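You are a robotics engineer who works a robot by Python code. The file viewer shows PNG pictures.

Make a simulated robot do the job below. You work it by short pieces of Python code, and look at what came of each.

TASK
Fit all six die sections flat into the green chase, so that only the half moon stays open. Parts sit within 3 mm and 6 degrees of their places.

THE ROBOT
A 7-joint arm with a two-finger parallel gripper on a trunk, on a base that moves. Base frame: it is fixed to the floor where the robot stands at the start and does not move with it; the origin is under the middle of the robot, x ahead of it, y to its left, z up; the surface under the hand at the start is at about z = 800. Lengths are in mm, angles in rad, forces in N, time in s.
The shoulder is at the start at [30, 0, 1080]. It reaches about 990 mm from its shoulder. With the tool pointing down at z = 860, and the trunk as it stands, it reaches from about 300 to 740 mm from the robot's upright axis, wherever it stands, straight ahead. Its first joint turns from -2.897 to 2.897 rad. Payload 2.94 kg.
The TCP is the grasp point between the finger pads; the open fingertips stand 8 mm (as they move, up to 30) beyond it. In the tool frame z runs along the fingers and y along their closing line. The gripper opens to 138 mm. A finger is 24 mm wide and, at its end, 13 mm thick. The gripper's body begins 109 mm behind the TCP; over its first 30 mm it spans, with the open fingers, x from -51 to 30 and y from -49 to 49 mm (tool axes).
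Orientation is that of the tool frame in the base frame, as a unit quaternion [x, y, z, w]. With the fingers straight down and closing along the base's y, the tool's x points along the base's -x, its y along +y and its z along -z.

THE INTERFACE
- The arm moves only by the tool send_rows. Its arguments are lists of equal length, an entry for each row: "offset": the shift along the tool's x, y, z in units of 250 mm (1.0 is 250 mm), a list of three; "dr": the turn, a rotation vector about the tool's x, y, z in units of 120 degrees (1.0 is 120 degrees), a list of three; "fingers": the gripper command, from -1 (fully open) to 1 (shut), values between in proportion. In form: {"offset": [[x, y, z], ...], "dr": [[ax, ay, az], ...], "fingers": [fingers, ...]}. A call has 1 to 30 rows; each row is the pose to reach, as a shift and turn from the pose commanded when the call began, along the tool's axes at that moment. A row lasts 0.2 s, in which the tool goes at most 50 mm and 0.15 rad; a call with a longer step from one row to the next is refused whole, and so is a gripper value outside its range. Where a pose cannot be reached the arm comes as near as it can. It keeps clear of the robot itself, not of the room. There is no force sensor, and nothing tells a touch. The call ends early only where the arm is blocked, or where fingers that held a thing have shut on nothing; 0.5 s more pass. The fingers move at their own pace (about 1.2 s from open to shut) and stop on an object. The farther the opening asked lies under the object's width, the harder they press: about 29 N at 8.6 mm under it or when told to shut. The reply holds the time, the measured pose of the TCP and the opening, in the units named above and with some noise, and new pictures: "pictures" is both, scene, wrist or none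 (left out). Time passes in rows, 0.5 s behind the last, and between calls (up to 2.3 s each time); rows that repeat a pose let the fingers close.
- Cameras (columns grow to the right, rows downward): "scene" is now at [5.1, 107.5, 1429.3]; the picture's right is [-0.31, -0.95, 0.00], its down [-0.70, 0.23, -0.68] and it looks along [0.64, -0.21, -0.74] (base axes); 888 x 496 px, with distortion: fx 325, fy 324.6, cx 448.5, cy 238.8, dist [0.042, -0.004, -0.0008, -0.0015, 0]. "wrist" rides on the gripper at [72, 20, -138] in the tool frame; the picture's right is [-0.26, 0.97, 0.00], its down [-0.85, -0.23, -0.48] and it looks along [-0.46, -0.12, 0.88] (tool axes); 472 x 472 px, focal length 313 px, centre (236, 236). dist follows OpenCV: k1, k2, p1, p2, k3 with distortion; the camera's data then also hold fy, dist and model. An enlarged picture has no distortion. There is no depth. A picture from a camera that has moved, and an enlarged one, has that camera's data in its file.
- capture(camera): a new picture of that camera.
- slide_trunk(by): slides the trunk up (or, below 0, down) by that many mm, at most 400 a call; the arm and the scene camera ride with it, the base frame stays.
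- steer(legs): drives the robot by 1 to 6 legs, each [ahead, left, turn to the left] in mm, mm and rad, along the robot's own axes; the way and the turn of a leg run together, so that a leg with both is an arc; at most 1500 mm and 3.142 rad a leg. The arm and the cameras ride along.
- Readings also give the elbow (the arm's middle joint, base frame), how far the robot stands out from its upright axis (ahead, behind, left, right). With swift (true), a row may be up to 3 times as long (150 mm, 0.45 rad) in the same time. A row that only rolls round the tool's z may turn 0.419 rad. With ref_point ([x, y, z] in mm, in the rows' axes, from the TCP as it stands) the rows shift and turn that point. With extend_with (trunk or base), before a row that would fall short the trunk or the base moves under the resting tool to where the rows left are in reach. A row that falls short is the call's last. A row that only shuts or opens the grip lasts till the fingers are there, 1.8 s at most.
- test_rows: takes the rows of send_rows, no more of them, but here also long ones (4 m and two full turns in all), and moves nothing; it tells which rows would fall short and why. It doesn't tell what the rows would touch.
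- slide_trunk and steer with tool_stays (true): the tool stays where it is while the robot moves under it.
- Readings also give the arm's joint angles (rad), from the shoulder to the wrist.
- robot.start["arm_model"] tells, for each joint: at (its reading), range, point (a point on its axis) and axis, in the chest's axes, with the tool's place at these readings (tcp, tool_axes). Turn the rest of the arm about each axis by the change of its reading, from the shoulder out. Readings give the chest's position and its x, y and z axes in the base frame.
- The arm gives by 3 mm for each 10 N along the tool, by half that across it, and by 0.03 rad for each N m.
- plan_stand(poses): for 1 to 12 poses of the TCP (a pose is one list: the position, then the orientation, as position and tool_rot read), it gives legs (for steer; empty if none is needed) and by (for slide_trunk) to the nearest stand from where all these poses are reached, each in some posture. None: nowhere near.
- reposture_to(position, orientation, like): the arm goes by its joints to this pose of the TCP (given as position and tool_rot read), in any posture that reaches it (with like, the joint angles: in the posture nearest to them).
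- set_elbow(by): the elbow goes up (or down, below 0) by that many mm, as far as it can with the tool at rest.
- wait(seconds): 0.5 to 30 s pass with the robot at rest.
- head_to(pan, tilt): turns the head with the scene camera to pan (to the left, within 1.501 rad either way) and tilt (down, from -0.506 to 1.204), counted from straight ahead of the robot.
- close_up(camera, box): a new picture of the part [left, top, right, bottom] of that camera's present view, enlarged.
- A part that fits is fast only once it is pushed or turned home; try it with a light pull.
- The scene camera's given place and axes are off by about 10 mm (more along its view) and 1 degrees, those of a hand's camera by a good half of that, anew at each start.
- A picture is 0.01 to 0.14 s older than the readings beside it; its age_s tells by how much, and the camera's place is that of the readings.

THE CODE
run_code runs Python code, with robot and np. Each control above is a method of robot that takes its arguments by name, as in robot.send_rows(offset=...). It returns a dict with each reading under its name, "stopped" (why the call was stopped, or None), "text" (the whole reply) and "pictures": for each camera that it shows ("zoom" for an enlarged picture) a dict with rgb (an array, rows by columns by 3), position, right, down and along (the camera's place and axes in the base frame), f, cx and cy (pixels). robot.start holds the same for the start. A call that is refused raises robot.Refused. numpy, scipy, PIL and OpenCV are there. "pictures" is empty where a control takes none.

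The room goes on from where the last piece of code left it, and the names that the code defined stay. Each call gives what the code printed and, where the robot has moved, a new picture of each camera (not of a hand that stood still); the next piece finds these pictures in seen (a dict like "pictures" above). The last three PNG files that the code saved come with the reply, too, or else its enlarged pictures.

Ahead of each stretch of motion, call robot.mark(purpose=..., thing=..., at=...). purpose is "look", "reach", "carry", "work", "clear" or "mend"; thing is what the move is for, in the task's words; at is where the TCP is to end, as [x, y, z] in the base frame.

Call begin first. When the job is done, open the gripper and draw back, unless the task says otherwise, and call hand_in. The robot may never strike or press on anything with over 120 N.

Request:
begin()

```text
The code runs in /workdir/runs/start0.
clock: 0.0
position: [419.6, -106.8, 1076.1]
tool_rot: [0.0, 1.0, 0.0, -0.001]
finger_gap: 137.8
joint angles: [0.351, 0.08, 0.091, 1.841, -0.009, 1.22, -0.257]
elbow: [91.4, -19.7, 1437.0]
trunk travel left (down, up): [-300.0, 154.0]
robot x, y, heading: [4.3, -1.0, 0.001]
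stands out: [470.0, 283.0, 283.0, 283.0]
chest position: [0.2, -0.3, 1079.3]
chest axes: [[1.0, 0.0, 0.0], [0.0, 1.0, 0.0], [0.0, 0.0, 1.0]]
head pan, tilt: [-0.312, 0.827]
at 0 s; pictures: scene, wrist
```

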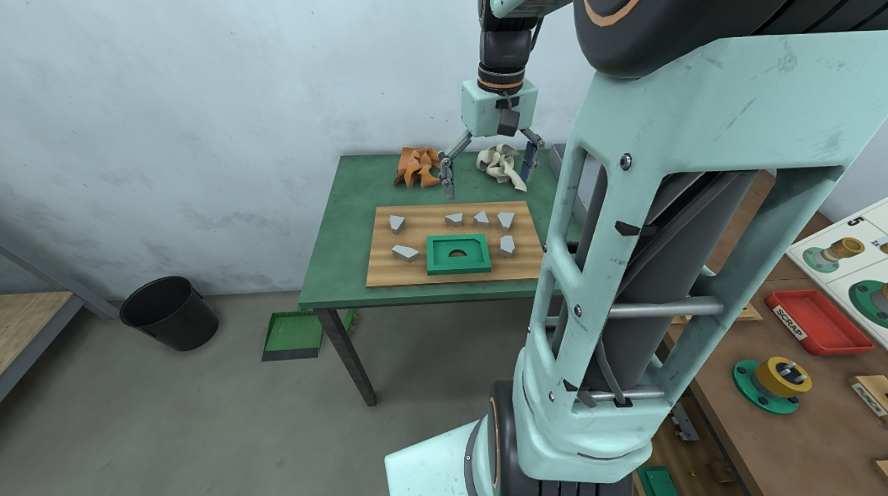

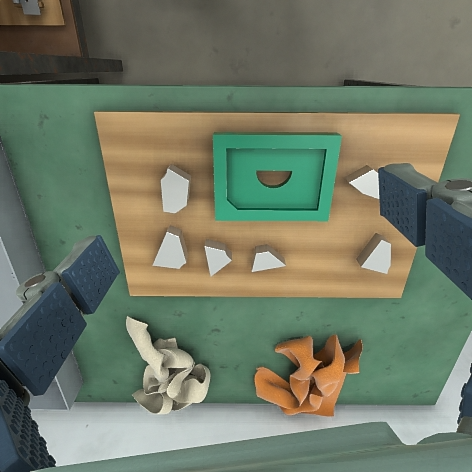

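```python
from PIL import Image
import cv2, json
print(robot.start.keys())
for k,v in robot.start.items():
    if k not in ('pictures',): print(k, v)
for c,p in robot.start['pictures'].items():
    print(c, {k:(v if k!='rgb' else v.shape) for k,v in p.items()})
z1=robot.close_up(camera='wrist', box=[140,110,400,300])
z2=robot.close_up(camera='scene', box=[375,190,535,295])
for z in (z1,z2):
    print(z['text'])
    print({k:(v if k!='rgb' else v.shape) for k,v in z['pictures']['zoom'].items()})
```

```text
dict_keys(['stopped', 'text', 'clock', 'position', 'tool_rot', 'finger_gap', 'joint angles', 'elbow', 'trunk travel left (down, up)', 'robot x, y, heading', 'stands out', 'chest position', 'chest axes', 'head pan, tilt', 'pictures', 'arm_model'])
stopped None
text clock: 0.0
position: [419.6, -106.8, 1076.1]
tool_rot: [0.0, 1.0, 0.0, -0.001]
finger_gap: 137.8
joint angles: [0.351, 0.08, 0.091, 1.841, -0.009, 1.22, -0.257]
elbow: [91.4, -19.7, 1437.0]
trunk travel left (down, up): [-300.0, 154.0]
robot x, y, heading: [4.3, -1.0, 0.001]
stands out: [470.0, 283.0, 283.0, 283.0]
chest position: [0.2, -0.3, 1079.3]
chest axes: [[1.0, 0.0, 0.0], [0.0, 1.0, 0.0], [0.0, 0.0, 1.0]]
head pan, tilt: [-0.312, 0.827]
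clock 0.0
position [419.6, -106.8, 1076.1]
tool_rot [0.0, 1.0, 0.0, -0.001]
finger_gap 137.8
joint angles [0.351, 0.08, 0.091, 1.841, -0.009, 1.22, -0.257]
elbow [91.4, -19.7, 1437.0]
trunk travel left (down, up) [-300.0, 154.0]
robot x, y, heading [4.3, -1.0, 0.001]
stands out [470.0, 283.0, 283.0, 283.0]
chest position [0.2, -0.3, 1079.3]
chest axes [[1.0, 0.0, 0.0], [0.0, 1.0, 0.0], [0.0, 0.0, 1.0]]
head pan, tilt [-0.312, 0.827]
arm_model {'at': [0.35064, 0.08046, 0.09128, 1.8408, -0.00803, 1.22051, -0.25709], 'range': [[-2.86234, 2.86234], [-1.46608, 2.05949], [-2.56563, 2.56563], [0.03491, 2.56563], [-2.86234, 2.86234], [-2.00713, 2.00713], [-3.00197, 3.00197]], 'point': [[30.0, 0.0, -140.0], [30.0, 0.0, 0.0], [38.2, -3.0, 107.6], [90.2, -18.7, 356.1], [203.2, -48.7, 349.8], [419.4, -105.5, 268.2], [419.4, -105.5, 198.2]], 'axis': [[0.0, 0.0, -1.0], [0.3435, 0.9391, 0.0], [0.0755, -0.0276, 0.9968], [0.2568, 0.9664, 0.0073], [0.9085, -0.2388, -0.343], [0.2542, 0.9672, -0.0002], [0.0, -0.0002, -1.0]], 'slides': [False, False, False, False, False, False, False], 'tcp': [419.4, -105.6, -3.8], 'tool_axes': [[-1.0, 0.0, 0.0], [0.0, 1.0, -0.0002], [0.0, -0.0002, -1.0]]}
scene {'position': array([   5.1,  107.5, 1429.3]), 'right': array([-0.3074, -0.9516,  0.    ]), 'down': array([-0.7009,  0.2264, -0.6764]), 'along': array([ 0.6436, -0.2079, -0.7365]), 'f': 325.0, 'cx': 448.5, 'cy': 238.8, 'fy': 324.6, 'dist': array([ 0.042 , -0.004 , -0.0008, -0.0015,  0.    ]), 'model': 'radial', 'age_s': 0.038, 'rgb': (496, 888, 3)}
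wrist {'position': array([ 346.9,  -86.4, 1214.4]), 'right': array([ 0.2625,  0.965 , -0.001 ]), 'down': array([ 0.8486, -0.2304,  0.4764]), 'along': array([ 0.4594, -0.1259, -0.8792]), 'f': 312.7, 'cx': 236.0, 'cy': 236.0, 'age_s': 0.043, 'rgb': (472, 472, 3)}
1.82 times; it has an f, cx and cy of its own
{'position': array([ 346.9,  -86.4, 1214.4]), 'right': array([ 0.2625,  0.965 , -0.001 ]), 'down': array([ 0.8486, -0.2304,  0.4764]), 'along': array([ 0.4594, -0.1259, -0.8792]), 'f': 567.7, 'cx': 174.3, 'cy': 292.3, 'age_s': 0.043, 'rgb': (472, 472, 3)}
4.75 times; it has an f, cx and cy of its own
{'position': array([   5.1,  107.5, 1429.3]), 'right': array([-0.3074, -0.9516,  0.    ]), 'down': array([-0.7009,  0.2264, -0.6764]), 'along': array([ 0.6436, -0.2079, -0.7365]), 'f': 1542.3, 'cx': 412.9, 'cy': 231.4, 'age_s': 0.038, 'rgb': (498, 888, 3)}
at 0 s; pictures: 002_zoom.png, 003_zoom.png
```

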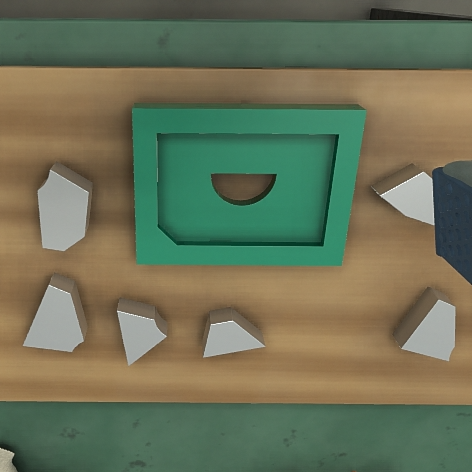

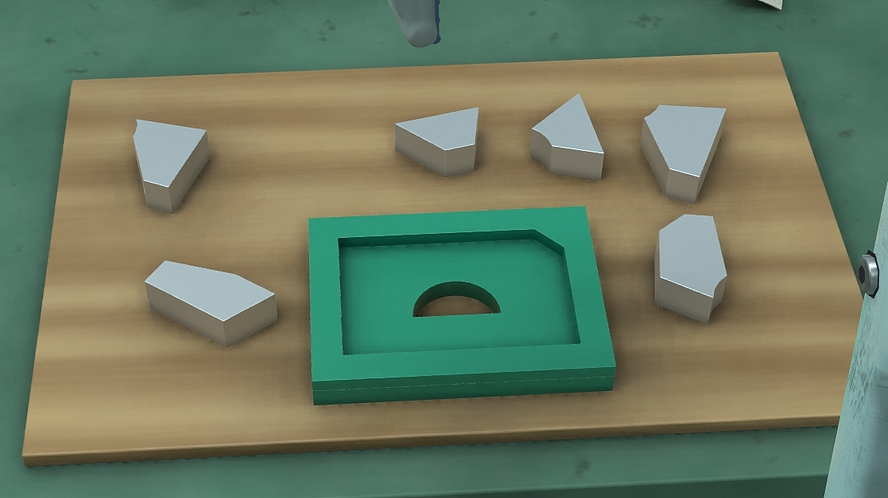

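```python
import os
print(os.getcwd(), os.listdir('.'))
W={}; S={}
wc={'A':(175,189),'B':(170,249),'C':(218,258),'D':(268,259),'E':(376,254),'F':(366,182)}
sc={'A':(507,246),'B':(506,221),'C':(481,219),'D':(454,220),'E':(397,224),'F':(405,254)}
def cu(cam,c,hw,hh):
    r=robot.close_up(camera=cam, box=[c[0]-hw,c[1]-hh,c[0]+hw,c[1]+hh])
    print(r['text'].replace('\n',' | '))
    return r['pictures']['zoom']
for k in wc:
    W[k]=cu('wrist',wc[k],39,39)
S['L']=cu('scene',(420,238),64,36)
S['R']=cu('scene',(482,236),64,36)
S['M']=cu('scene',(459,254),64,36)
W['ch']=cu('wrist',(277,178),70,70)
im=np.vstack([np.hstack([W[k]['rgb'] for k in 'ABC']),np.hstack([W[k]['rgb'] for k in 'DEF'])])
Image.fromarray(im).save('w6.png')
Image.fromarray(np.vstack([S['L']['rgb'],S['R']['rgb']])).save('s2.png')
Image.fromarray(W['ch']['rgb']).resize((944,944),Image.BICUBIC).save('wch.png')
```

```text
/workdir/runs/start0 ['now.json', '.link', '.new', '.mark', '.shown', 'printed.txt', 'pics']
6.05 times; it has an f, cx and cy of its own
6.05 times; it has an f, cx and cy of its own
6.05 times; it has an f, cx and cy of its own
6.05 times; it has an f, cx and cy of its own
6.05 times; it has an f, cx and cy of its own
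6.05 times; it has an f, cx and cy of its own
6.92 times; it has an f, cx and cy of its own
6.92 times; it has an f, cx and cy of its own
6.92 times; it has an f, cx and cy of its own
3.37 times; it has an f, cx and cy of its own
at 0 s; pictures: w6.png, s2.png, wch.png
```

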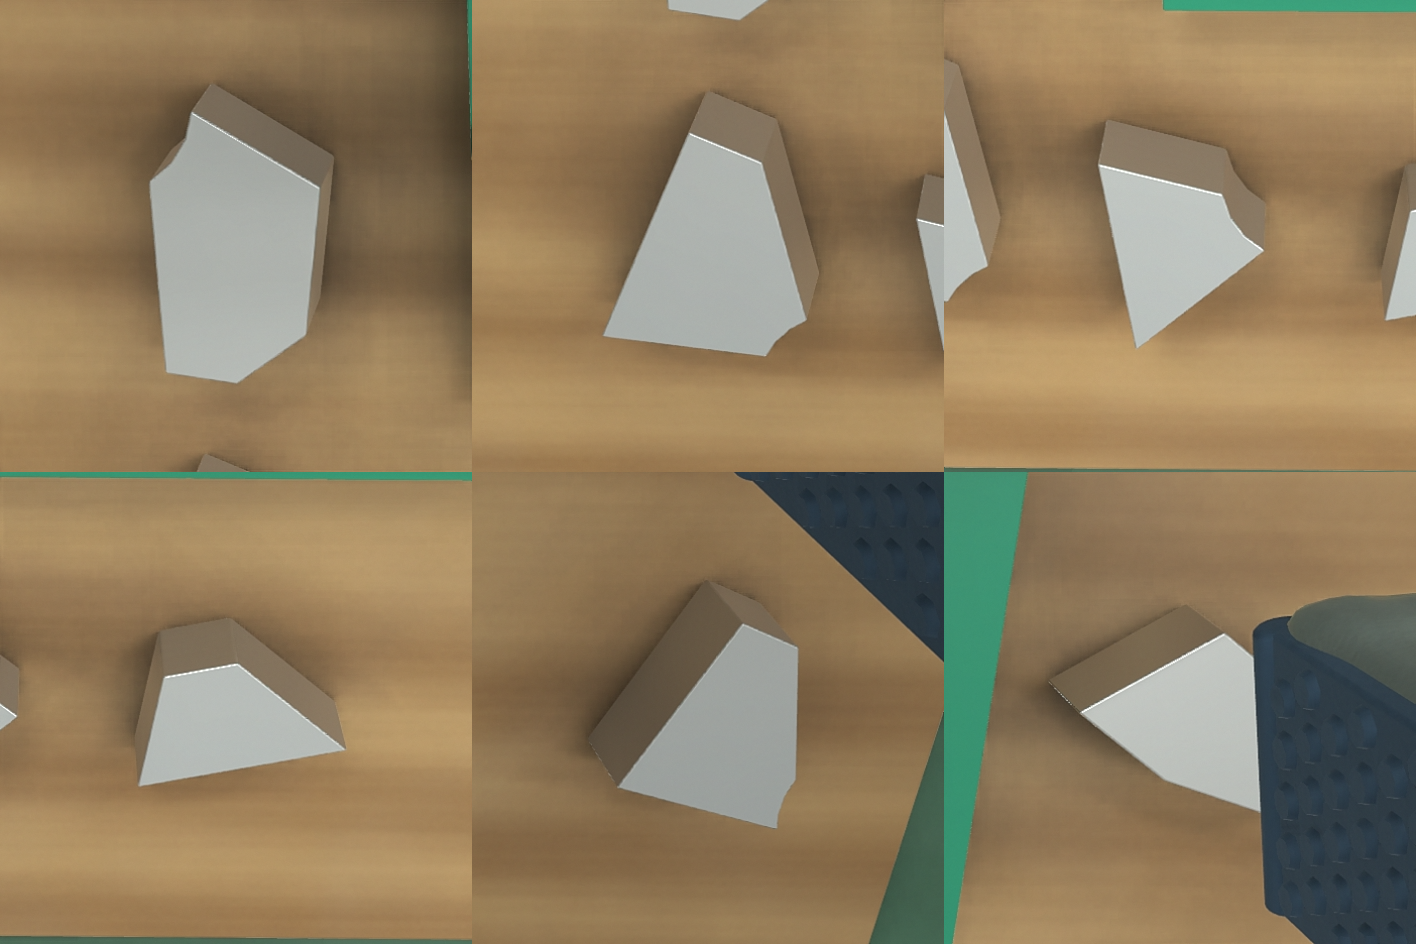

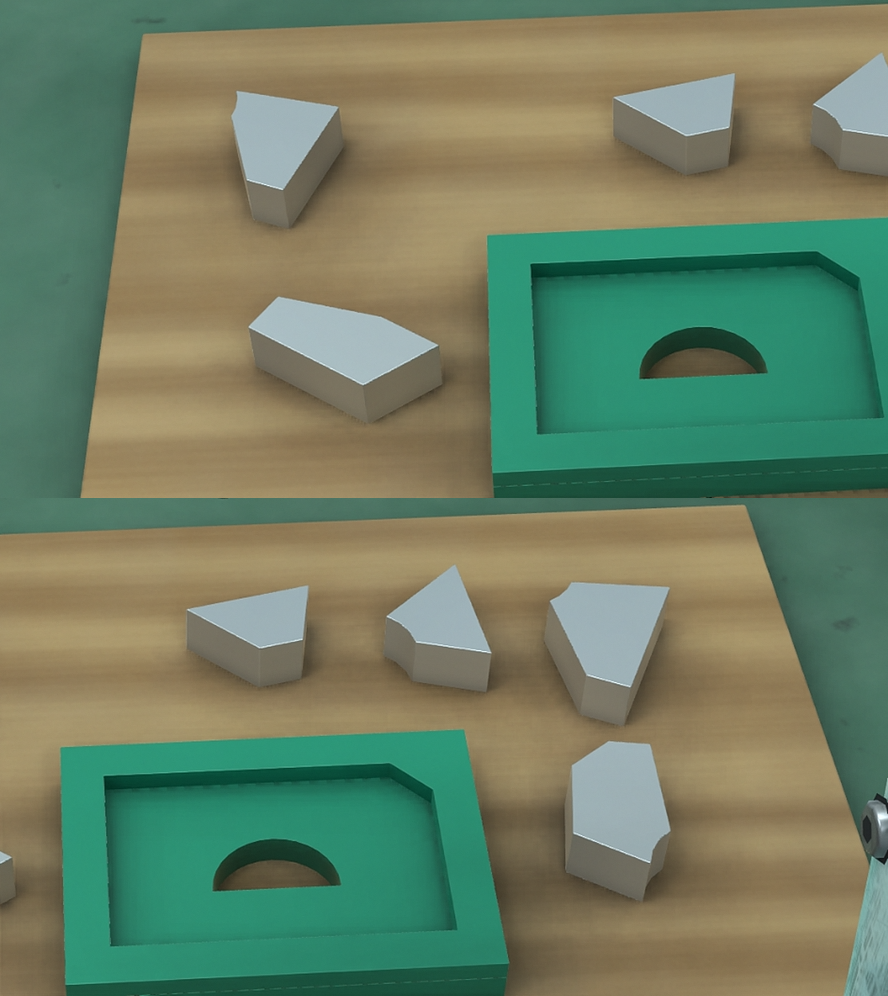

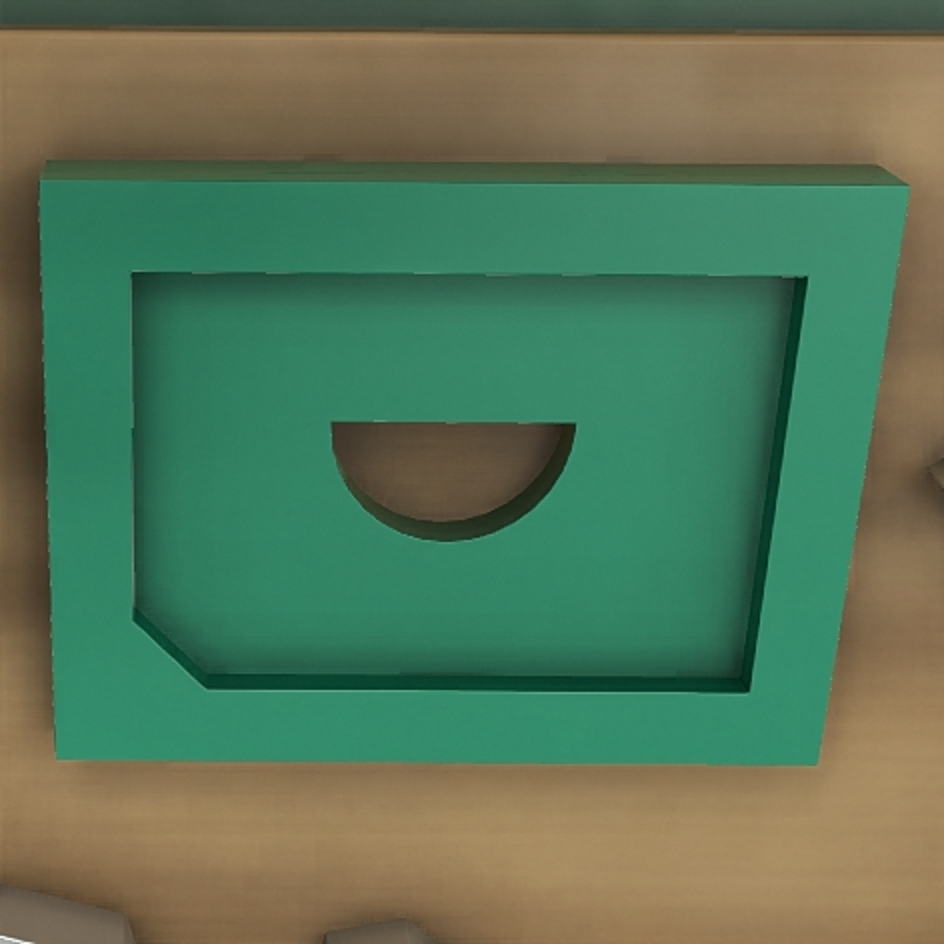

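```python
from scipy.optimize import least_squares
from scipy.spatial.transform import Rotation as Rot
np.set_printoptions(precision=2,suppress=True,linewidth=160)
def camR(p): return np.array([p['right'],p['down'],p['along']],float).T
def ray(p,uv):
    d=camR(p)@np.array([(uv[0]-p['cx'])/p['f'],(uv[1]-p['cy'])/p['f'],1.0]); return np.array(p['position'],float),d/np.linalg.norm(d)
def onz(p,uv,z):
    o,d=ray(p,uv); return o+d*(z-o[2])/d[2]
def tri(obs):
    A=np.zeros((3,3));b=np.zeros(3)
    for p,uv in obs:
        o,d=ray(p,uv);M=np.eye(3)-np.outer(d,d);A+=M;b+=M@o
    X=np.linalg.solve(A,b)
    e=[np.linalg.norm(np.cross(X-ray(p,uv)[0],ray(p,uv)[1])) for p,uv in obs]
    return X,e
ow={}
def addw(k,off,d,s=1):
    for n,uv in d.items(): ow[n]=(W[k],((uv[0]-off[0])/s,(uv[1]-off[1])/s))
addw('A',(0,0),dict(a0=(192,113),a1=(319,187),a2=(306,334),a3=(238,382),a4=(167,372),a5=(150,182),a0b=(212,82),a1b=(334,156)))
addw('B',(472,0),dict(b0=(689,133),b1=(762,163),b2=(806,319),b3=(766,356),b4=(603,335),b0b=(708,90),b1b=(777,119)))
addw('C',(944,0),dict(c0=(1099,165),c1=(1222,195),c2=(1263,250),c3=(1137,348),c0b=(1107,120),c1b=(1226,149)))
addw('D',(0,472),dict(d0=(164,677),d1=(238,664),d2=(346,749),d3=(139,786),d0b=(159,632),d1b=(232,618)))
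addw('E',(472,472),dict(e0=(743,624),e1=(798,648),e2=(795,780),e3=(777,828),e4=(618,787),e0b=(707,579),e4b=(588,740)))
addw('F',(944,472),dict(f0=(1081,712),f1=(1225,634),f4=(1165,780),f0b=(1049,683),f1b=(1186,605)))
addw('ch',(0,0),dict(o0=(40,180),o1=(909,185),o2=(819,765),o3=(56,758),i0=(132,271),i1=(808,277),i2=(749,692),i3=(207,688),i4=(133,620),h0=(331,421),h1=(576,423)),2)
os_={}
def adds(k,off,d):
    for n,uv in d.items(): os_[n]=(S[k],(uv[0]-off[0],uv[1]-off[1]))
adds('L',(0,0),dict(e3=(237,91),e4=(339,106),e0=(282,189),e1=(247,181),e2=(232,117),e0b=(289,227),e4b=(343,144),f3=(279,297),f4=(382,317),f0=(439,346),f1=(363,384),f2=(249,327),f1b=(368,423),f0b=(442,384),d2=(613,98),d3=(734,73),d0=(729,128),d1=(686,135),d1b=(686,174),d0b=(728,166)))
adds('R',(0,498),dict(c3=(456,565),c0=(491,653),c1=(415,643),c2=(386,618),c0b=(487,691),c1b=(414,681),b3=(571,583),b4=(669,587),b0=(630,686),b1=(587,676),b2=(550,601),b0b=(625,725),b1b=(582,715),a3=(609,741),a4=(650,744),a5=(670,832),a0=(651,862),a1=(571,833),a2=(572,765),a0b=(643,901),a1b=(566,872),o2=(61,747),o3=(464,730),o0=(508,963),o1=(66,984),i2=(104,776),i3=(391,764),i4=(432,789),i0=(457,929),i1=(111,946),h0=(341,885),h1=(213,891)))
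for n in sorted(ow):
    if n in os_:
        X,e=tri([ow[n],os_[n]]); print(n,X,np.array(e))
```

```text
a0 [ 432.36 -192.92  837.74] [3.75 3.75]
a0b [ 431.75 -192.59  817.24] [3.57 3.57]
a1 [ 455.25 -173.98  834.01] [4.06 4.06]
a1b [ 455.27 -174.16  812.61] [3.5 3.5]
a2 [ 486.48 -188.39  832.05] [3.9 3.9]
a3 [ 493.12 -206.28  832.45] [4.15 4.15]
a4 [ 486.03 -219.44  834.14] [4.51 4.51]
a5 [ 444.19 -206.65  835.88] [4.22 4.22]
b0 [ 517.19 -226.94  831.7 ] [4.98 4.98]
b0b [ 516.6  -226.95  810.95] [4.32 4.32]
b1 [ 531.86 -216.27  825.74] [4.46 4.46]
b1b [ 530.79 -215.93  805.52] [4.04 4.04]
b2 [ 579.67 -223.05  819.53] [4.72 4.72]
b3 [ 588.48 -236.68  817.83] [5.11 5.11]
b4 [ 563.84 -266.6   830.4 ] [5.9 5.9]
c0 [ 559.62 -188.44  819.5 ] [3.81 3.81]
c0b [ 557.65 -187.61  800.78] [3.66 3.66]
c1 [ 578.63 -163.97  814.18] [3.12 3.12]
c1b [ 575.53 -163.08  796.56] [2.62 2.62]
c2 [ 599.43 -159.67  809.93] [2.81 2.81]
c3 [ 621.33 -199.45  808.37] [3.46 3.46]
d0 [ 595.24 -121.52  813.29] [1.62 1.62]
d0b [ 593.79 -121.29  793.63] [1.7 1.7]
d1 [ 594.65 -103.11  815.69] [1.27 1.27]
d1b [ 592.64 -102.6   796.33] [1.09 1.09]
d2 [628.24 -82.88 811.78] [0.22 0.22]
d3 [ 629.16 -135.93  808.39] [1.8 1.8]
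e0 [608.82  55.16 825.07] [2.24 2.24]
e0b [607.78  54.92 804.8 ] [1.93 1.93]
e1 [618.23  67.05 824.84] [2.96 2.96]
e2 [657.45  65.66 822.7 ] [3.48 3.48]
e3 [671.14  60.88 822.81] [3.34 3.34]
e4 [650.54  24.27 821.35] [2.37 2.37]
e4b [651.48  24.46 799.11] [1.96 1.96]
f0 [510.37  18.7  829.53] [0.94 0.94]
f0b [511.39  18.72 807.22] [0.78 0.78]
f1 [500.12  48.17 831.8 ] [1.1 1.1]
f1b [500.33  48.27 809.88] [0.97 0.97]
f4 [530.38  34.6  829.09] [1.29 1.29]
h0 [467.92 -91.11 821.  ] [1.92 1.92]
h1 [480.28 -46.92 820.24] [0.9 0.9]
i0 [ 428.27 -118.26  833.57] [2.42 2.42]
i1 [460.55  -3.59 830.78] [0. 0.]
i2 [542.5  -24.28 823.33] [0.14 0.14]
i3 [ 514.51 -127.87  823.07] [2.2 2.2]
i4 [ 495.55 -137.08  826.24] [2.98 2.98]
o0 [ 408.84 -128.93  834.78] [2.77 2.77]
o1 [448.81  15.28 832.13] [0.01 0.01]
o2 [562.36 -13.   822.83] [0.7 0.7]
o3 [ 521.9  -160.9   823.07] [3.28 3.28]
at 0 s; pictures: none, as the robot has not moved
```

```python
names=sorted({n.rstrip('b') if len(n)==3 else n for n in list(ow)+list(os_)})
names=sorted({n[:2] for n in list(ow)+list(os_)})
def projc(p,X,dc):
    R=camR(p)@Rot.from_rotvec(dc[3:]).as_matrix(); o=np.array(p['position'])+camR(p)@dc[:3]
    q=(np.atleast_2d(X)-o)@R
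    return np.c_[p['cx']+p['f']*q[:,0]/q[:,2],p['cy']+p['f']*q[:,1]/q[:,2]]
def zof(n,zz):
    if len(n)==3: return zz[0]
    if n[0] in 'oi': return zz[2]
    if n[0]=='h': return zz[3]
    return zz[1]
x0=[0]*12+[808,828,828,818]
for n in names:
    p,uv=ow.get(n,os_.get(n)); x0+=list(onz(p,uv,828)[:2])
def res(x):
    r=[];xy=dict(zip(names,x[16:].reshape(-1,2)))
    for O,dc in((ow,x[:6]),(os_,x[6:12])):
        for n,(p,uv) in O.items():
            r+=list(projc(p,np.r_[xy[n[:2]],zof(n,x[12:16])],dc)[0]-uv)
    r+=list(x[:3]/4)+list(x[3:6]/0.007)+list(x[6:9]/np.array([7,7,14]))+list(x[9:12]/0.012)
    return np.array(r)
s=least_squares(res,np.array(x0,float),x_scale='jac')
x=s.x;print(x[:3],np.degrees(x[3:6]),x[6:9],np.degrees(x[9:12]),x[12:16],np.std(s.fun))
cov=np.linalg.inv(s.jac.T@s.jac);print(np.sqrt(np.diag(cov))[:18])
xy=dict(zip(names,x[16:].reshape(-1,2)));ba0=x.copy()
P0={}
for k in 'abcdefio':
    P=np.array([xy[n] for n in names if n[0]==k]);P0[k]=P
    E=np.roll(P,-1,0)-P;L=np.linalg.norm(E,axis=1);a=np.degrees(np.arctan2(E[:,1],E[:,0]))
    print(k,'cen',P.mean(0),'len',L,'dir',a,'int',(180+a-np.roll(a,1))%360)
print(xy['h0'],xy['h1'])
```

```text
[ 0.38 -0.19  0.22] [ 0.01 -0.05 -0.32] [ 1.16 -0.78 -1.87] [0.66 0.49 0.67] [834.96 855.18 853.67 845.99] 0.5806912449224827
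[ 3.58  3.69  3.88  0.    0.    0.01  4.27  4.67 11.88  0.    0.    0.   11.57 11.01 11.04 11.26  5.24  5.47]
a cen [ 458.39 -195.79] len [28.16 31.74 18.47 14.62 40.98 16.94] dir [  42.71  -24.4   -69.27 -113.89  163.35  130.32] int [ 92.39 112.89 135.13 135.38  97.24 146.97]
b cen [ 538.55 -226.93] len [16.48 41.01 14.06 37.06 57.78] dir [  49.63   -5.72  -59.59 -113.46  139.35] int [ 90.29 124.65 126.13 126.13  72.81]
c cen [ 562.05 -170.38] len [28.03 17.05 40.23 49.57] dir [ 59.47  17.18 -62.43 172.49] int [ 66.98 137.71 100.39  54.91]
d cen [ 582.07 -108.61] len [16.8  34.04 47.91 29.8 ] dir [ 86.99  33.75 -92.38 155.89] int [111.1  126.77  53.87  68.27]
e cen [618.53  44.84] len [14.44 35.28 13.49 40.14 46.85] dir [  51.06   -2.8   -19.3  -120.84  141.1 ] int [ 89.96 126.14 163.5   78.46  81.95]
f cen [514.7   41.59] len [29.72 48.47 16.33 37.36 23.85] dir [ 107.38   39.26  -51.05 -123.17 -140.79] int [ 68.17 111.88  89.69 107.88 162.38]
i cen [477.   -83.94] len [114.13  76.33 101.04  18.68  63.03] dir [  74.67  -15.19 -105.42 -150.08  164.68] int [ 89.99  90.15  89.77 135.33 134.76]
o cen [474.49 -74.17] len [143.77 106.28 144.28 105.91] dir [  74.71  -15.07 -105.44  164.66] int [90.05 90.22 89.63 90.1 ]
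[458.77 -92.57] [470.32 -50.47]
at 0 s; pictures: none, as the robot has not moved
```

```python
g1=cu('scene',(492,160),70,42)
g2=cu('wrist',(75,290),70,70)
g3=cu('wrist',(410,205),60,60)
Image.fromarray(g1['rgb']).resize((1776,996),Image.BICUBIC).save('g1.png')
Image.fromarray(np.hstack([g2['rgb'],g3['rgb']])).resize((1888,944),Image.BICUBIC).save('g2.png')
```

```text
5.97 times; it has an f, cx and cy of its own
3.37 times; it has an f, cx and cy of its own
3.93 times; it has an f, cx and cy of its own
at 0 s; pictures: g1.png, g2.png
```

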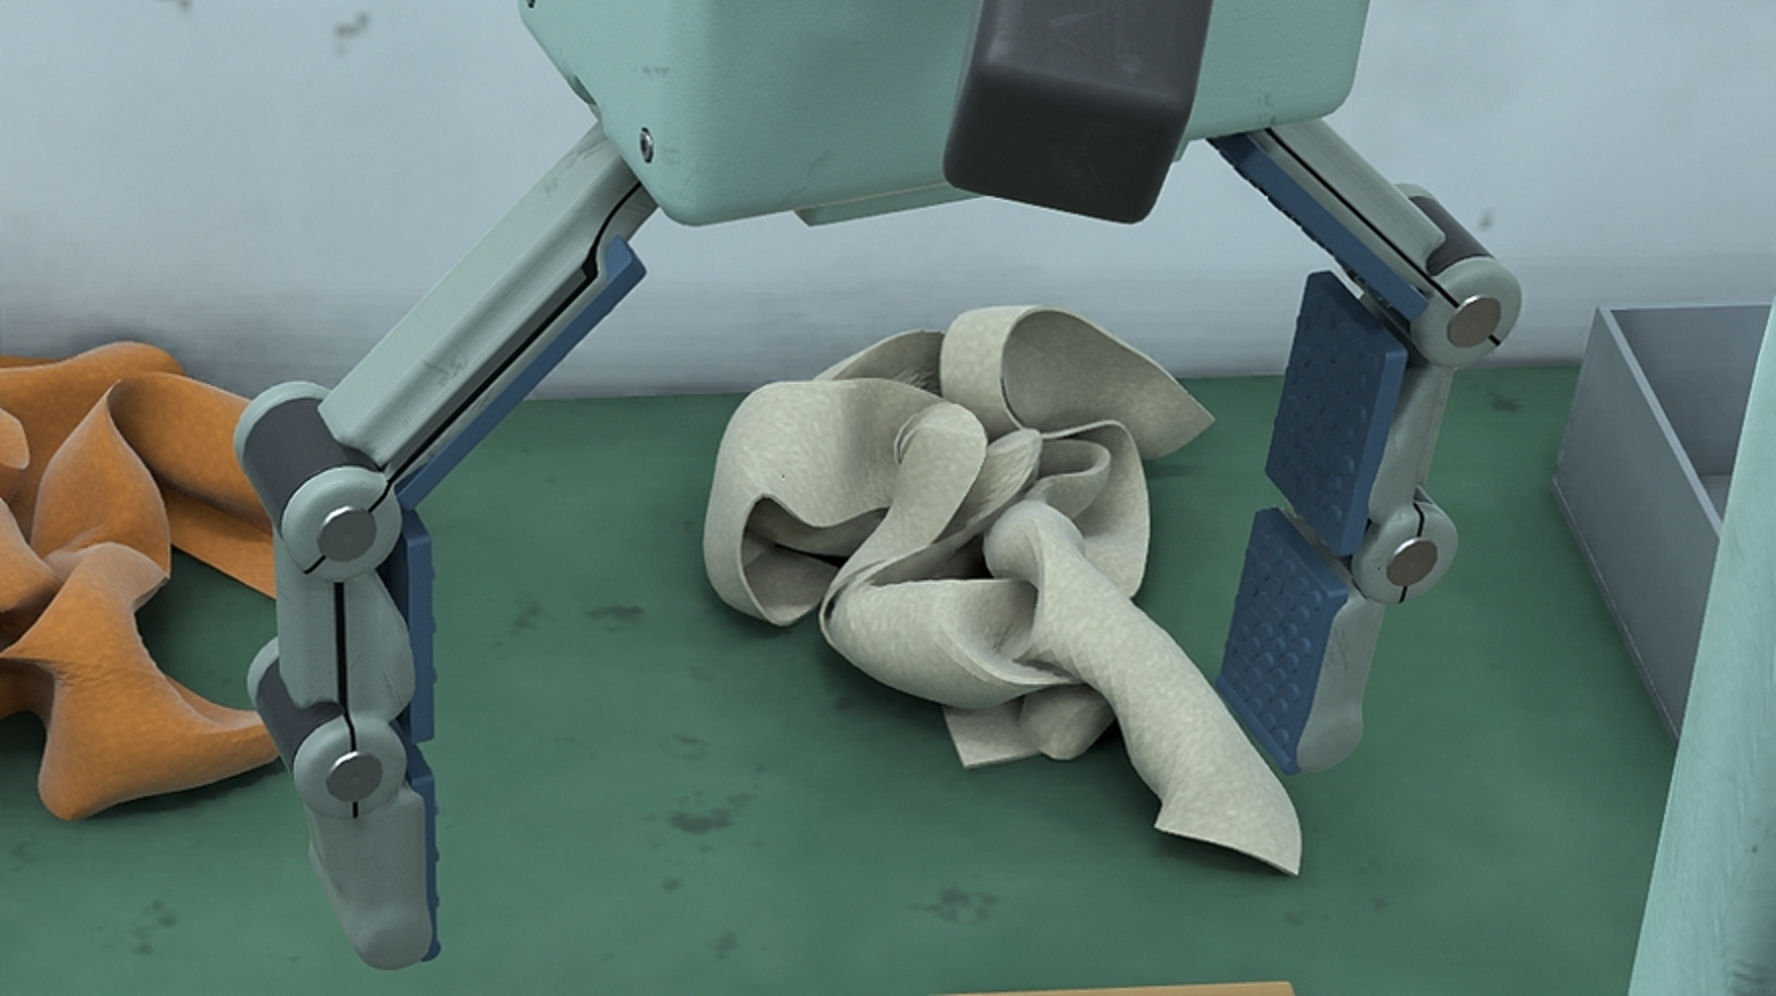

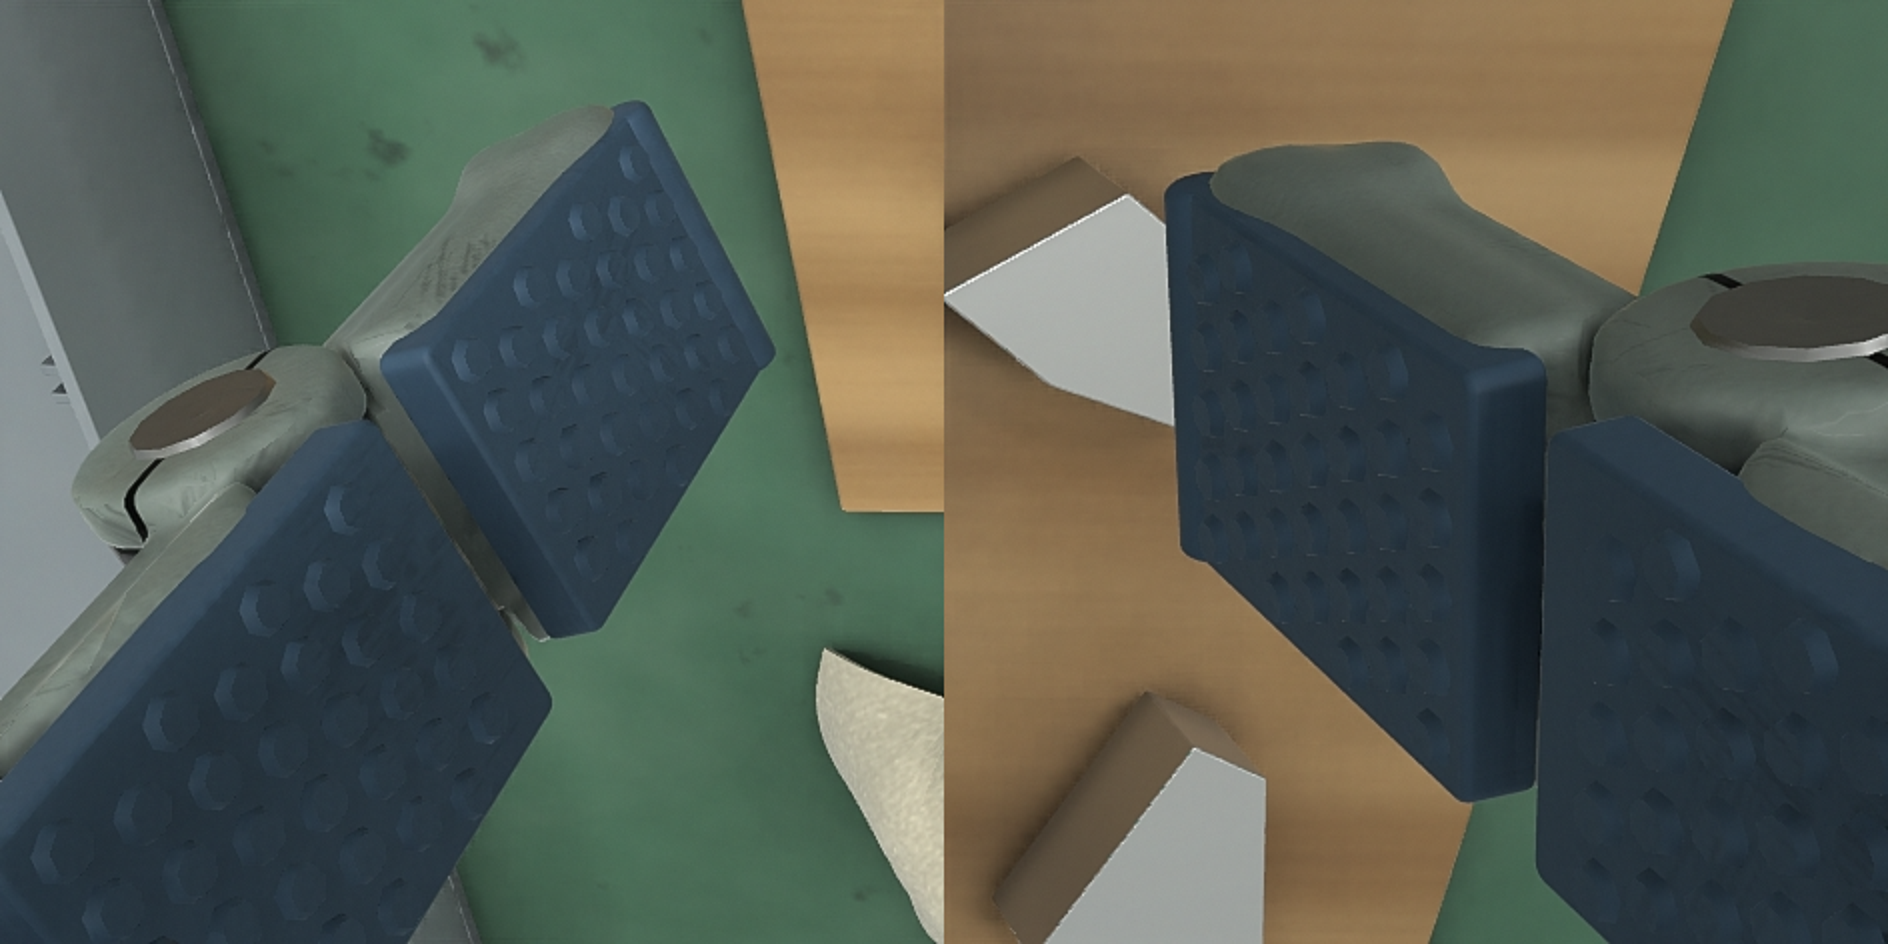

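```python
lib=r'''
import numpy as np, cv2
from PIL import Image
from scipy.optimize import least_squares
from scipy.spatial.transform import Rotation as Rot
from scipy.ndimage import map_coordinates, gaussian_filter
def R2(t): c,s=np.cos(t),np.sin(t); return np.array([[c,-s],[s,c]])
def Rz(t): return Rot.from_rotvec([0,0,t]).as_matrix()
RD=np.diag([-1.,1,-1])
def orth(M): u,_,v=np.linalg.svd(M); return u@v
def camR(p): return orth(np.array([p['right'],p['down'],p['along']],float).T)
def campose(p,dc):
    R=p.get('_R')
    if R is None: R=p['_R']=camR(p)
    return np.array(p['position'],float)+R@dc[:3], R@Rot.from_rotvec(dc[3:6]).as_matrix()
def proj(p,X,dc):
    o,R=campose(p,dc); q=(np.atleast_2d(X)-o)@R
    f=p['f']*(1+(dc[6] if len(dc)>6 else 0))
    return np.c_[p['cx']+f*q[:,0]/q[:,2],p['cy']+f*q[:,1]/q[:,2]]
def rayc(p,uv,dc):
    o,R=campose(p,dc); uv=np.atleast_2d(uv); f=p['f']*(1+(dc[6] if len(dc)>6 else 0))
    d=np.c_[(uv[:,0]-p['cx'])/f,(uv[:,1]-p['cy'])/f,np.ones(len(uv))]@R.T
    return o,d/np.linalg.norm(d,axis=1)[:,None]
def onzc(p,uv,z,dc):
    o,d=rayc(p,uv,dc); return o+d*((z-o[2])/d[:,2])[:,None]
def smooth(p):
    if '_g' not in p: p['_g']=gaussian_filter(p['rgb'].astype(np.float32),(0.8,0.8,0))
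    return p['_g']
def find_edge(p,U,n,w,thr=2.5,minpts=8):
    """U: predicted pixel points (continuous coordinates, pixel centre at .5), n: unit normal"""
    H,Wd=p['rgb'].shape[:2]
    ok=np.ones(len(U),bool)
    for sg in (-1,1):
        V=U+sg*(w+2)*n; ok&=(V[:,0]>2)&(V[:,0]<Wd-2)&(V[:,1]>2)&(V[:,1]<H-2)
    U=U[ok]
    if len(U)<minpts: return None
    t=np.array([-n[1],n[0]]); s=np.arange(-w-1,w+1.01,0.5); g=smooth(p)
    prof=0
    for a in (-1.5,0,1.5):
        Q=U[:,None,:]+s[None,:,None]*n+a*t-0.5
        prof=prof+np.stack([map_coordinates(g[:,:,c],[Q[...,1],Q[...,0]],order=1,mode='nearest') for c in range(3)],-1)/3
    G=np.linalg.norm(prof[:,2:]-prof[:,:-2],axis=2); ss=s[1:-1]
    k=G[:,1:-1].argmax(1)+1; i=np.arange(len(U)); a,b,c=G[i,k-1],G[i,k],G[i,k+1]
    d=ss[k]+0.25*np.clip((a-c)/np.minimum(a-2*b+c,-1e-6),-1,1)
    good=(b>thr)&(b>=a)&(b>=c); l=(U-U.mean(0))@t
    if good.sum()<minpts: return None
    idx=np.where(good)[0]; best=None; rng=np.random.default_rng(0)
    for _ in range(60):
        i0,i1=rng.choice(idx,2,replace=False)
        if abs(l[i0]-l[i1])<6: continue
        m=(d[i1]-d[i0])/(l[i1]-l[i0])
        if abs(m)>0.15: continue
        inl=good&(abs(d-d[i0]-m*(l-l[i0]))<0.7)
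        if best is None or inl.sum()>best.sum(): best=inl
    if best is None or best.sum()<max(minpts,0.5*len(U)): return None
    m,c0=np.polyfit(l[best],d[best],1); lm,ls=l[best].mean(),l[best].std()
    L=np.array([lm-ls,lm+ls])
    return U.mean(0)+L[:,None]*t+(m*L+c0)[:,None]*n, int(best.sum()), float(np.median(b[best]))
def inpoly(P,Q):
    x,y=Q[...,0],Q[...,1]; r=np.zeros(x.shape,bool)
    for a,b in zip(P,np.roll(P,-1,0)):
        r^=((a[1]>y)!=(b[1]>y))&(x<(b[0]-a[0])*(y-a[1])/(b[1]-a[1]+1e-12)+a[0])
    return r
def hidden(o,X,occ):
    """occ: list of (poly2d,z0,z1,R,t) prisms"""
    h=np.zeros(len(X),bool)
    for P,z0,z1,R,t in occ:
        Xl=(X-t)@R; ol=(o-t)@R; D=ol-Xl
        for z in np.linspace(z0,z1,max(3,int(abs(z1-z0)/2)+1)):
            s=(z-Xl[:,2])/D[:,2]
            h|=(s*np.linalg.norm(D,axis=1)>1.0)&(s<1)&inpoly(P,(Xl+D*s[:,None])[:,:2])
    return h
def measure(p,dc,edges,occ,wmm,thr=2.5,endmm=1.2):
    o,R=campose(p,dc); out=[]; H,Wd=p['rgb'].shape[:2]
    for key,(A,B) in edges.items():
        if min((A-o)@R[:,2],(B-o)@R[:,2])<30: continue
        a,b=proj(p,np.array([A,B]),dc); Lp=np.linalg.norm(b-a); Lm=np.linalg.norm(B-A)
        if Lp<20 or max(a[0],b[0])<0 or min(a[0],b[0])>Wd or max(a[1],b[1])<0 or min(a[1],b[1])>H: continue
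        e=min(0.2,endmm/Lm); X=A+np.linspace(e,1-e,min(600,max(10,int(Lp/4))))[:,None]*(B-A)
        U=proj(p,X,dc); X=X[(U[:,0]>0)&(U[:,0]<Wd)&(U[:,1]>0)&(U[:,1]<H)]
        if len(X)<8: continue
        X=X[~hidden(o,X,occ)]
        if len(X)<8: continue
        t=(b-a)/Lp; n=np.array([t[1],-t[0]]); w=max(2.5,wmm*p['f']/((X.mean(0)-o)@R[:,2]))
        r=find_edge(p,proj(p,X,dc),n,w,thr)
        if r is not None: out.append(dict(p=p,key=key,uv=r[0],n=r[1],g=r[2]))
    return out
def eres(m,A,B,dc):
    """distance (mm) between the measured rays and the 3D line"""
    o,d=rayc(m['p'],m['uv'],dc); nn=np.cross(d,B-A); nn/=np.linalg.norm(nn,axis=1)[:,None]
    return nn@(A-o)
def centroid(P):
    Q=np.roll(P,-1,0); c=P[:,0]*Q[:,1]-Q[:,0]*P[:,1]; return ((P+Q)*c[:,None]).sum(0)/(3*c.sum())
def rectify(pics,dc,z,cen,th,half,sc=8):
    """top view: up = +X of the frame, left = +Y"""
    nx,ny=int(2*half[0]*sc),int(2*half[1]*sc)
    r,c=np.mgrid[0:nx,0:ny]; L=np.c_[(half[0]-(r.ravel()+.5)/sc),(half[1]-(c.ravel()+.5)/sc)]
    X=np.c_[L@R2(th).T+cen,np.full(len(L),z)]; out=np.zeros((nx,ny,3),np.uint8)
    for p in sorted(pics,key=lambda p:p['f']):
        U=(proj(p,X,dc)-.5).reshape(nx,ny,2).astype(np.float32); H,Wd=p['rgb'].shape[:2]
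        m=(U[...,0]>=0)&(U[...,0]<=Wd-1)&(U[...,1]>=0)&(U[...,1]<=H-1)
        if m.any(): out[m]=cv2.remap(np.ascontiguousarray(p['rgb']),U[...,0],U[...,1],cv2.INTER_LINEAR)[m]
    return out
'''
open('lib.py','w').write(lib); exec(lib)
def cu(cam,c,hw,hh):
    Wd,H=(472,472) if cam=='wrist' else (888,496)
    c=[int(round(np.clip(c[0],hw,Wd-hw))),int(round(np.clip(c[1],hh,H-hh)))]
    return robot.close_up(camera=cam, box=[c[0]-hw,c[1]-hh,c[0]+hw,c[1]+hh])['pictures']['zoom']
st0=[W[k] for k in 'ABCDEF']+[cu('wrist',c,40,40) for c in [(246,160),(308,160),(246,195),(304,195)]]
sc0=[S['L'],S['R'],S['M']]
r=robot.capture(camera='wrist'); print(r['text']); print({k:v for k,v in r['pictures']['wrist'].items() if k!='rgb'})
# layout in the chase frame
th_c=np.radians(-15.3); c_c=np.array([xy[n] for n in('o0','o1','o2','o3')]).mean(0)
I=(P0['i']-c_c)@R2(th_c); print(I,(np.array([xy['h0'],xy['h1']])-c_c)@R2(th_c))
for rows in ([[0.1,0,0]],[[0,0,0]]):
    try: print(robot.test_rows(offset=rows,dr=[[0,0,0.3/2.094]],fingers=[-1])['text'])
    except Exception as e: print('ERR',e)
# fingertips seen from the wrist camera, in the tool frame
p_t=np.array(robot.start['position']);R_t=Rot.from_quat(robot.start['tool_rot']).as_matrix()
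for p,uv,y in[(g2,(645/2,100/2),-69),(g2,(778/2,356/2),-69),(g3,((1165-944)/2,183/2),69),(g3,((1181-944)/2,556/2),69),(g2,(432/2,340/2),-69),(g2,(600/2,630/2),-69),(g3,((1470-944)/2,365/2),69),(g3,((1465-944)/2,803/2),69)]:
    o,d=rayc(p,uv,ba0[:6]);o=(o-p_t)@R_t;d=d[0]@R_t;print(o+d*(y-o[1])/d[1])
```

```text
taken
{'position': array([ 346.9,  -86.4, 1214.4]), 'right': array([ 0.26,  0.96, -0.  ]), 'down': array([ 0.85, -0.23,  0.48]), 'along': array([ 0.46, -0.13, -0.88]), 'f': 312.7, 'cx': 236.0, 'cy': 236.0, 'age_s': 0.043}
[[-38.14 -57.08]
 [-38.07  57.04]
 [ 38.26  57.19]
 [ 38.05 -43.85]
 [ 24.9  -57.11]] [[-10.31 -21.89]
 [-10.27  21.76]]
every row is in reach
every row is in reach
[ 15.86 -69.     7.1 ]
[ -8.9  -69.     6.48]
[20.29 69.   -6.49]
[-2.98 69.   -6.  ]
[ 16.9  -69.   -27.04]
[ -7.1  -69.   -28.28]
[ 22.14  69.   -39.31]
[ -0.13  69.   -39.21]
at 0 s; pictures: scene, wrist, 018_zoom.png, 019_zoom.png, 020_zoom.png
```

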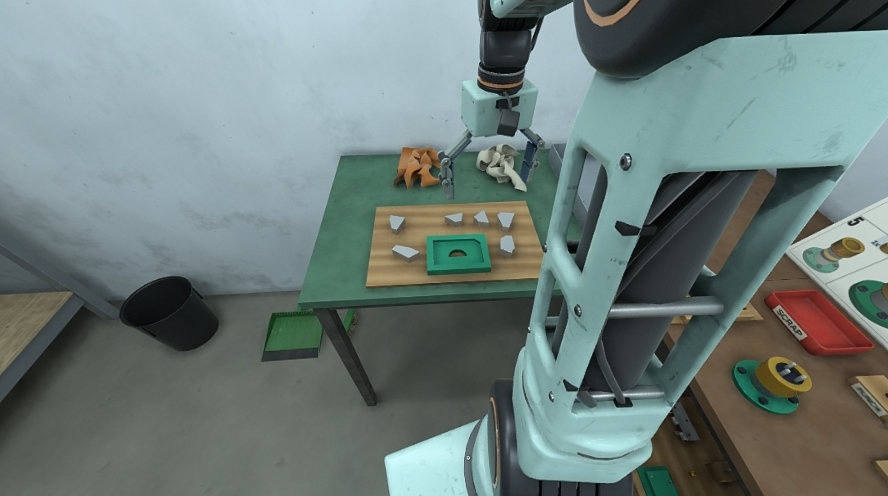

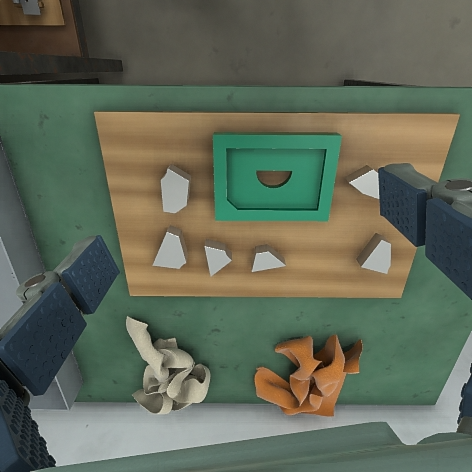

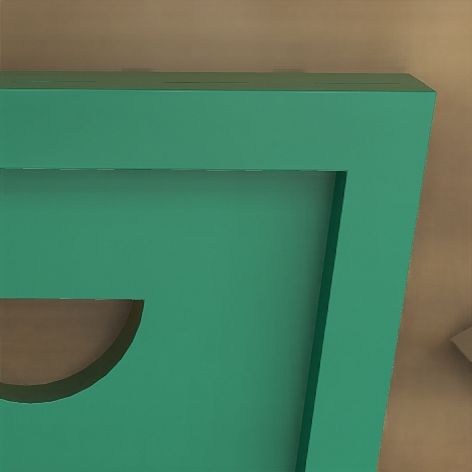

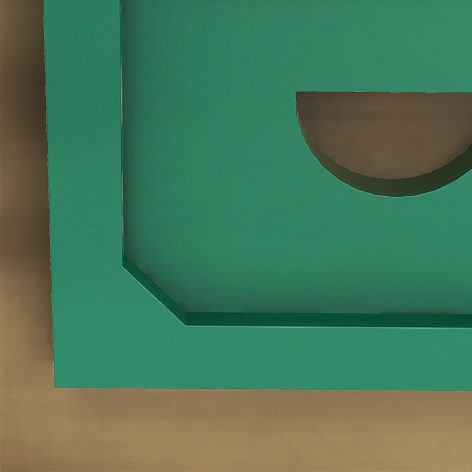

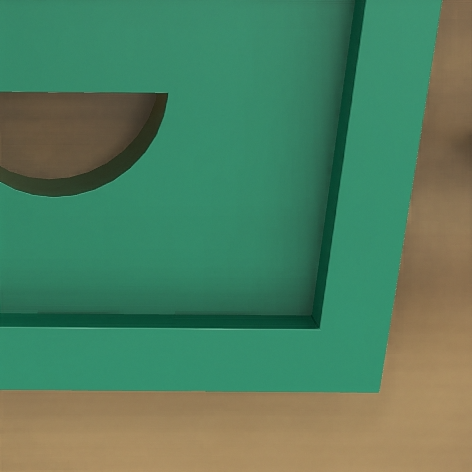

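```python
cmd_p=np.array(robot.start['position'],float); cmd_R=RD.copy(); cmd_g=138.0
def g2c(g): return float(np.clip(1-g/69.0,-1,1))
log=[]
def send(poses,pictures='none',test=False):
    global cmd_p,cmd_R,cmd_g,last
    off=[((p-cmd_p)@cmd_R/250).tolist() for p,R,g in poses]
    dr=[(Rot.from_matrix(cmd_R.T@R).as_rotvec()/np.radians(120)).tolist() for p,R,g in poses]
    fg=[g2c(g) for p,R,g in poses]
    if test: return robot.test_rows(offset=off,dr=dr,fingers=fg)['text']
    r=robot.send_rows(offset=off,dr=dr,fingers=fg,pictures=pictures)
    cmd_p,cmd_R,cmd_g=np.array(poses[-1][0],float),poses[-1][1].copy(),poses[-1][2]
    last=r; log.append((cmd_p,cmd_R,cmd_g,r))
    e=Rot.from_matrix(Rot.from_quat(r['tool_rot']).as_matrix()@cmd_R.T).as_rotvec()
    print('rows',len(poses),'stopped',r['stopped'],'t',r['clock'],'pos',r['position'],'err',np.array(r['position'])-cmd_p,'rot err deg',np.degrees(e),'gap',r['finger_gap'],'q',r['joint angles'])
    return r
def yawof(R): M=R@RD.T; return np.arctan2(M[1,0]-M[0,1],M[0,0]+M[1,1])
def path(wps,R1=None,g1=None,step=36,rstep=0.14,blend=15,rspan=(0,1),gspan=(0,1),nmin=2):
    """smooth path from the commanded pose through waypoints; turning and finger change over spans of the way"""
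    R1=cmd_R if R1 is None else R1; g1=cmd_g if g1 is None else g1
    V=[cmd_p]+[np.array(w,float) for w in wps]; pts=[V[0]]
    for a,b,c in zip(V,V[1:],V[2:]):
        la,lc=np.linalg.norm(a-b),np.linalg.norm(c-b); u=b+(a-b)*min(blend/la,.5); v=b+(c-b)*min(1.5*blend/lc,.5)
        pts+=[(1-t)**2*u+2*t*(1-t)*b+t*t*v for t in np.linspace(0,1,12)]
    pts=np.array(pts+[V[-1]]); s=np.r_[0,np.cumsum(np.linalg.norm(np.diff(pts,axis=0),axis=1)+1e-9)]
    rv=Rot.from_matrix(cmd_R.T@R1).as_rotvec(); ang=np.linalg.norm(rv)
    u=np.linspace(0,1,801); fr=np.clip((u-rspan[0])/(rspan[1]-rspan[0]),0,1)
    cost=np.r_[0,np.cumsum(np.maximum(np.diff(u)*s[-1]/step,np.diff(fr)*ang/rstep)*(1+0.8*np.exp(-u[1:]*s[-1]/15)+1.2*np.exp(-(1-u[1:])*s[-1]/15)))]
    n=max(nmin,int(np.ceil(cost[-1]))); out=[]
    for k in range(1,n+1):
        uu=np.interp(cost[-1]*k/n,cost,u); p=np.array([np.interp(uu*s[-1],s,pts[:,i]) for i in range(3)])
        fg=np.clip((uu-gspan[0])/(gspan[1]-gspan[0]),0,1)
        out.append((p,cmd_R@Rot.from_rotvec(rv*np.interp(uu,u,fr)).as_matrix(),cmd_g+(g1-cmd_g)*fg))
    return out
tgt=[462,-200,940]
pl=path([tgt],Rz(np.radians(-20.5))@RD,50)
print(send(pl,test=True))
robot.mark(purpose='reach',thing='die section (with the chamfered corner)',at=tgt)
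r=send(pl)
print(r['text'])
```

```text
every row is in reach
rows 6 stopped None t 1.7 pos [461.0, -198.2, 938.2] err [-1.   1.8 -1.8] rot err deg [0.27 0.18 0.11] gap 49.8 q [0.421, 0.417, -0.016, 1.803, 0.01, 0.925, -0.086]
clock: 1.7
position: [461.0, -198.2, 938.2]
tool_rot: [0.177, 0.984, 0.002, -0.002]
finger_gap: 49.8
joint angles: [0.421, 0.417, -0.016, 1.803, 0.01, 0.925, -0.086]
elbow: [190.4, -71.4, 1395.3]
joints allow a turn about the tool's z of: [3.84, -3.84]
trunk travel left (down, up): [-300.0, 154.0]
robot x, y, heading: [4.3, -1.0, 0.001]
stands out: [515.0, 283.0, 283.0, 283.0]
chest position: [0.0, -0.2, 1079.3]
chest axes: [[1.0, 0.0, 0.0002], [0.0, 1.0, -0.0001], [-0.0002, 0.0001, 1.0]]
head pan, tilt: [-0.312, 0.827]
at 2 s; pictures: scene, wrist
```

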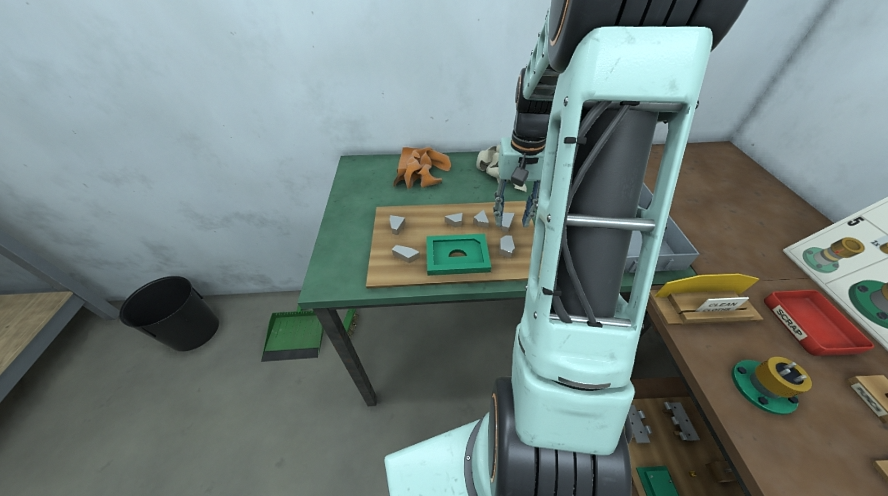

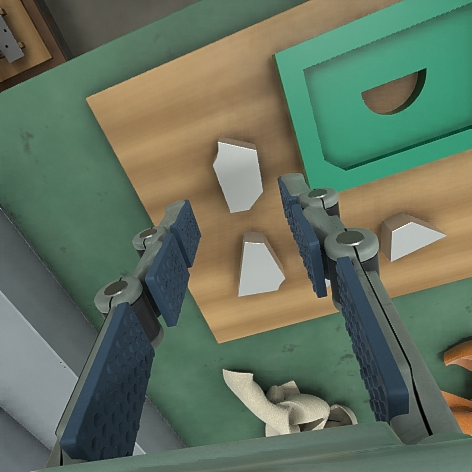

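```python
st1=[cu('wrist',(238,176),45,45),cu('wrist',(262,264),42,42),cu('wrist',(413,238),42,42),cu('wrist',(325,90),55,55),cu('wrist',(345,150),55,55),cu('wrist',(417,60),55,55),cu('wrist',(417,125),55,55)]
f1=[cu('wrist',(185,235),45,45),cu('wrist',(297,205),45,45)]
sf1=cu('scene',(500,215),70,39)
print({k:v for k,v in st1[0].items() if k!='rgb'}); print({k:v for k,v in seen['wrist'].items() if k!='rgb'})
Image.fromarray(np.vstack([np.hstack([p['rgb'] for p in st1[:3]]),np.hstack([p['rgb'] for p in st1[3:6]])])).save('w6.png')
Image.fromarray(np.hstack([p['rgb'] for p in f1])).resize((1888,944),Image.BICUBIC).save('g2.png')
Image.fromarray(sf1['rgb']).resize((1776,996),Image.BICUBIC).save('g1.png')
```

```text
{'position': array([ 401.7, -156. , 1076.5]), 'right': array([0.58, 0.81, 0.  ]), 'down': array([ 0.72, -0.51,  0.47]), 'along': array([ 0.38, -0.27, -0.88]), 'f': 1639.9, 'cx': 225.5, 'cy': 550.7, 'age_s': 0.043}
{'position': array([ 401.7, -156. , 1076.5]), 'right': array([0.58, 0.81, 0.  ]), 'down': array([ 0.72, -0.51,  0.47]), 'along': array([ 0.38, -0.27, -0.88]), 'f': 312.7, 'cx': 236.0, 'cy': 236.0, 'age_s': 0.043}
at 2 s; pictures: w6.png, g2.png, g1.png
```

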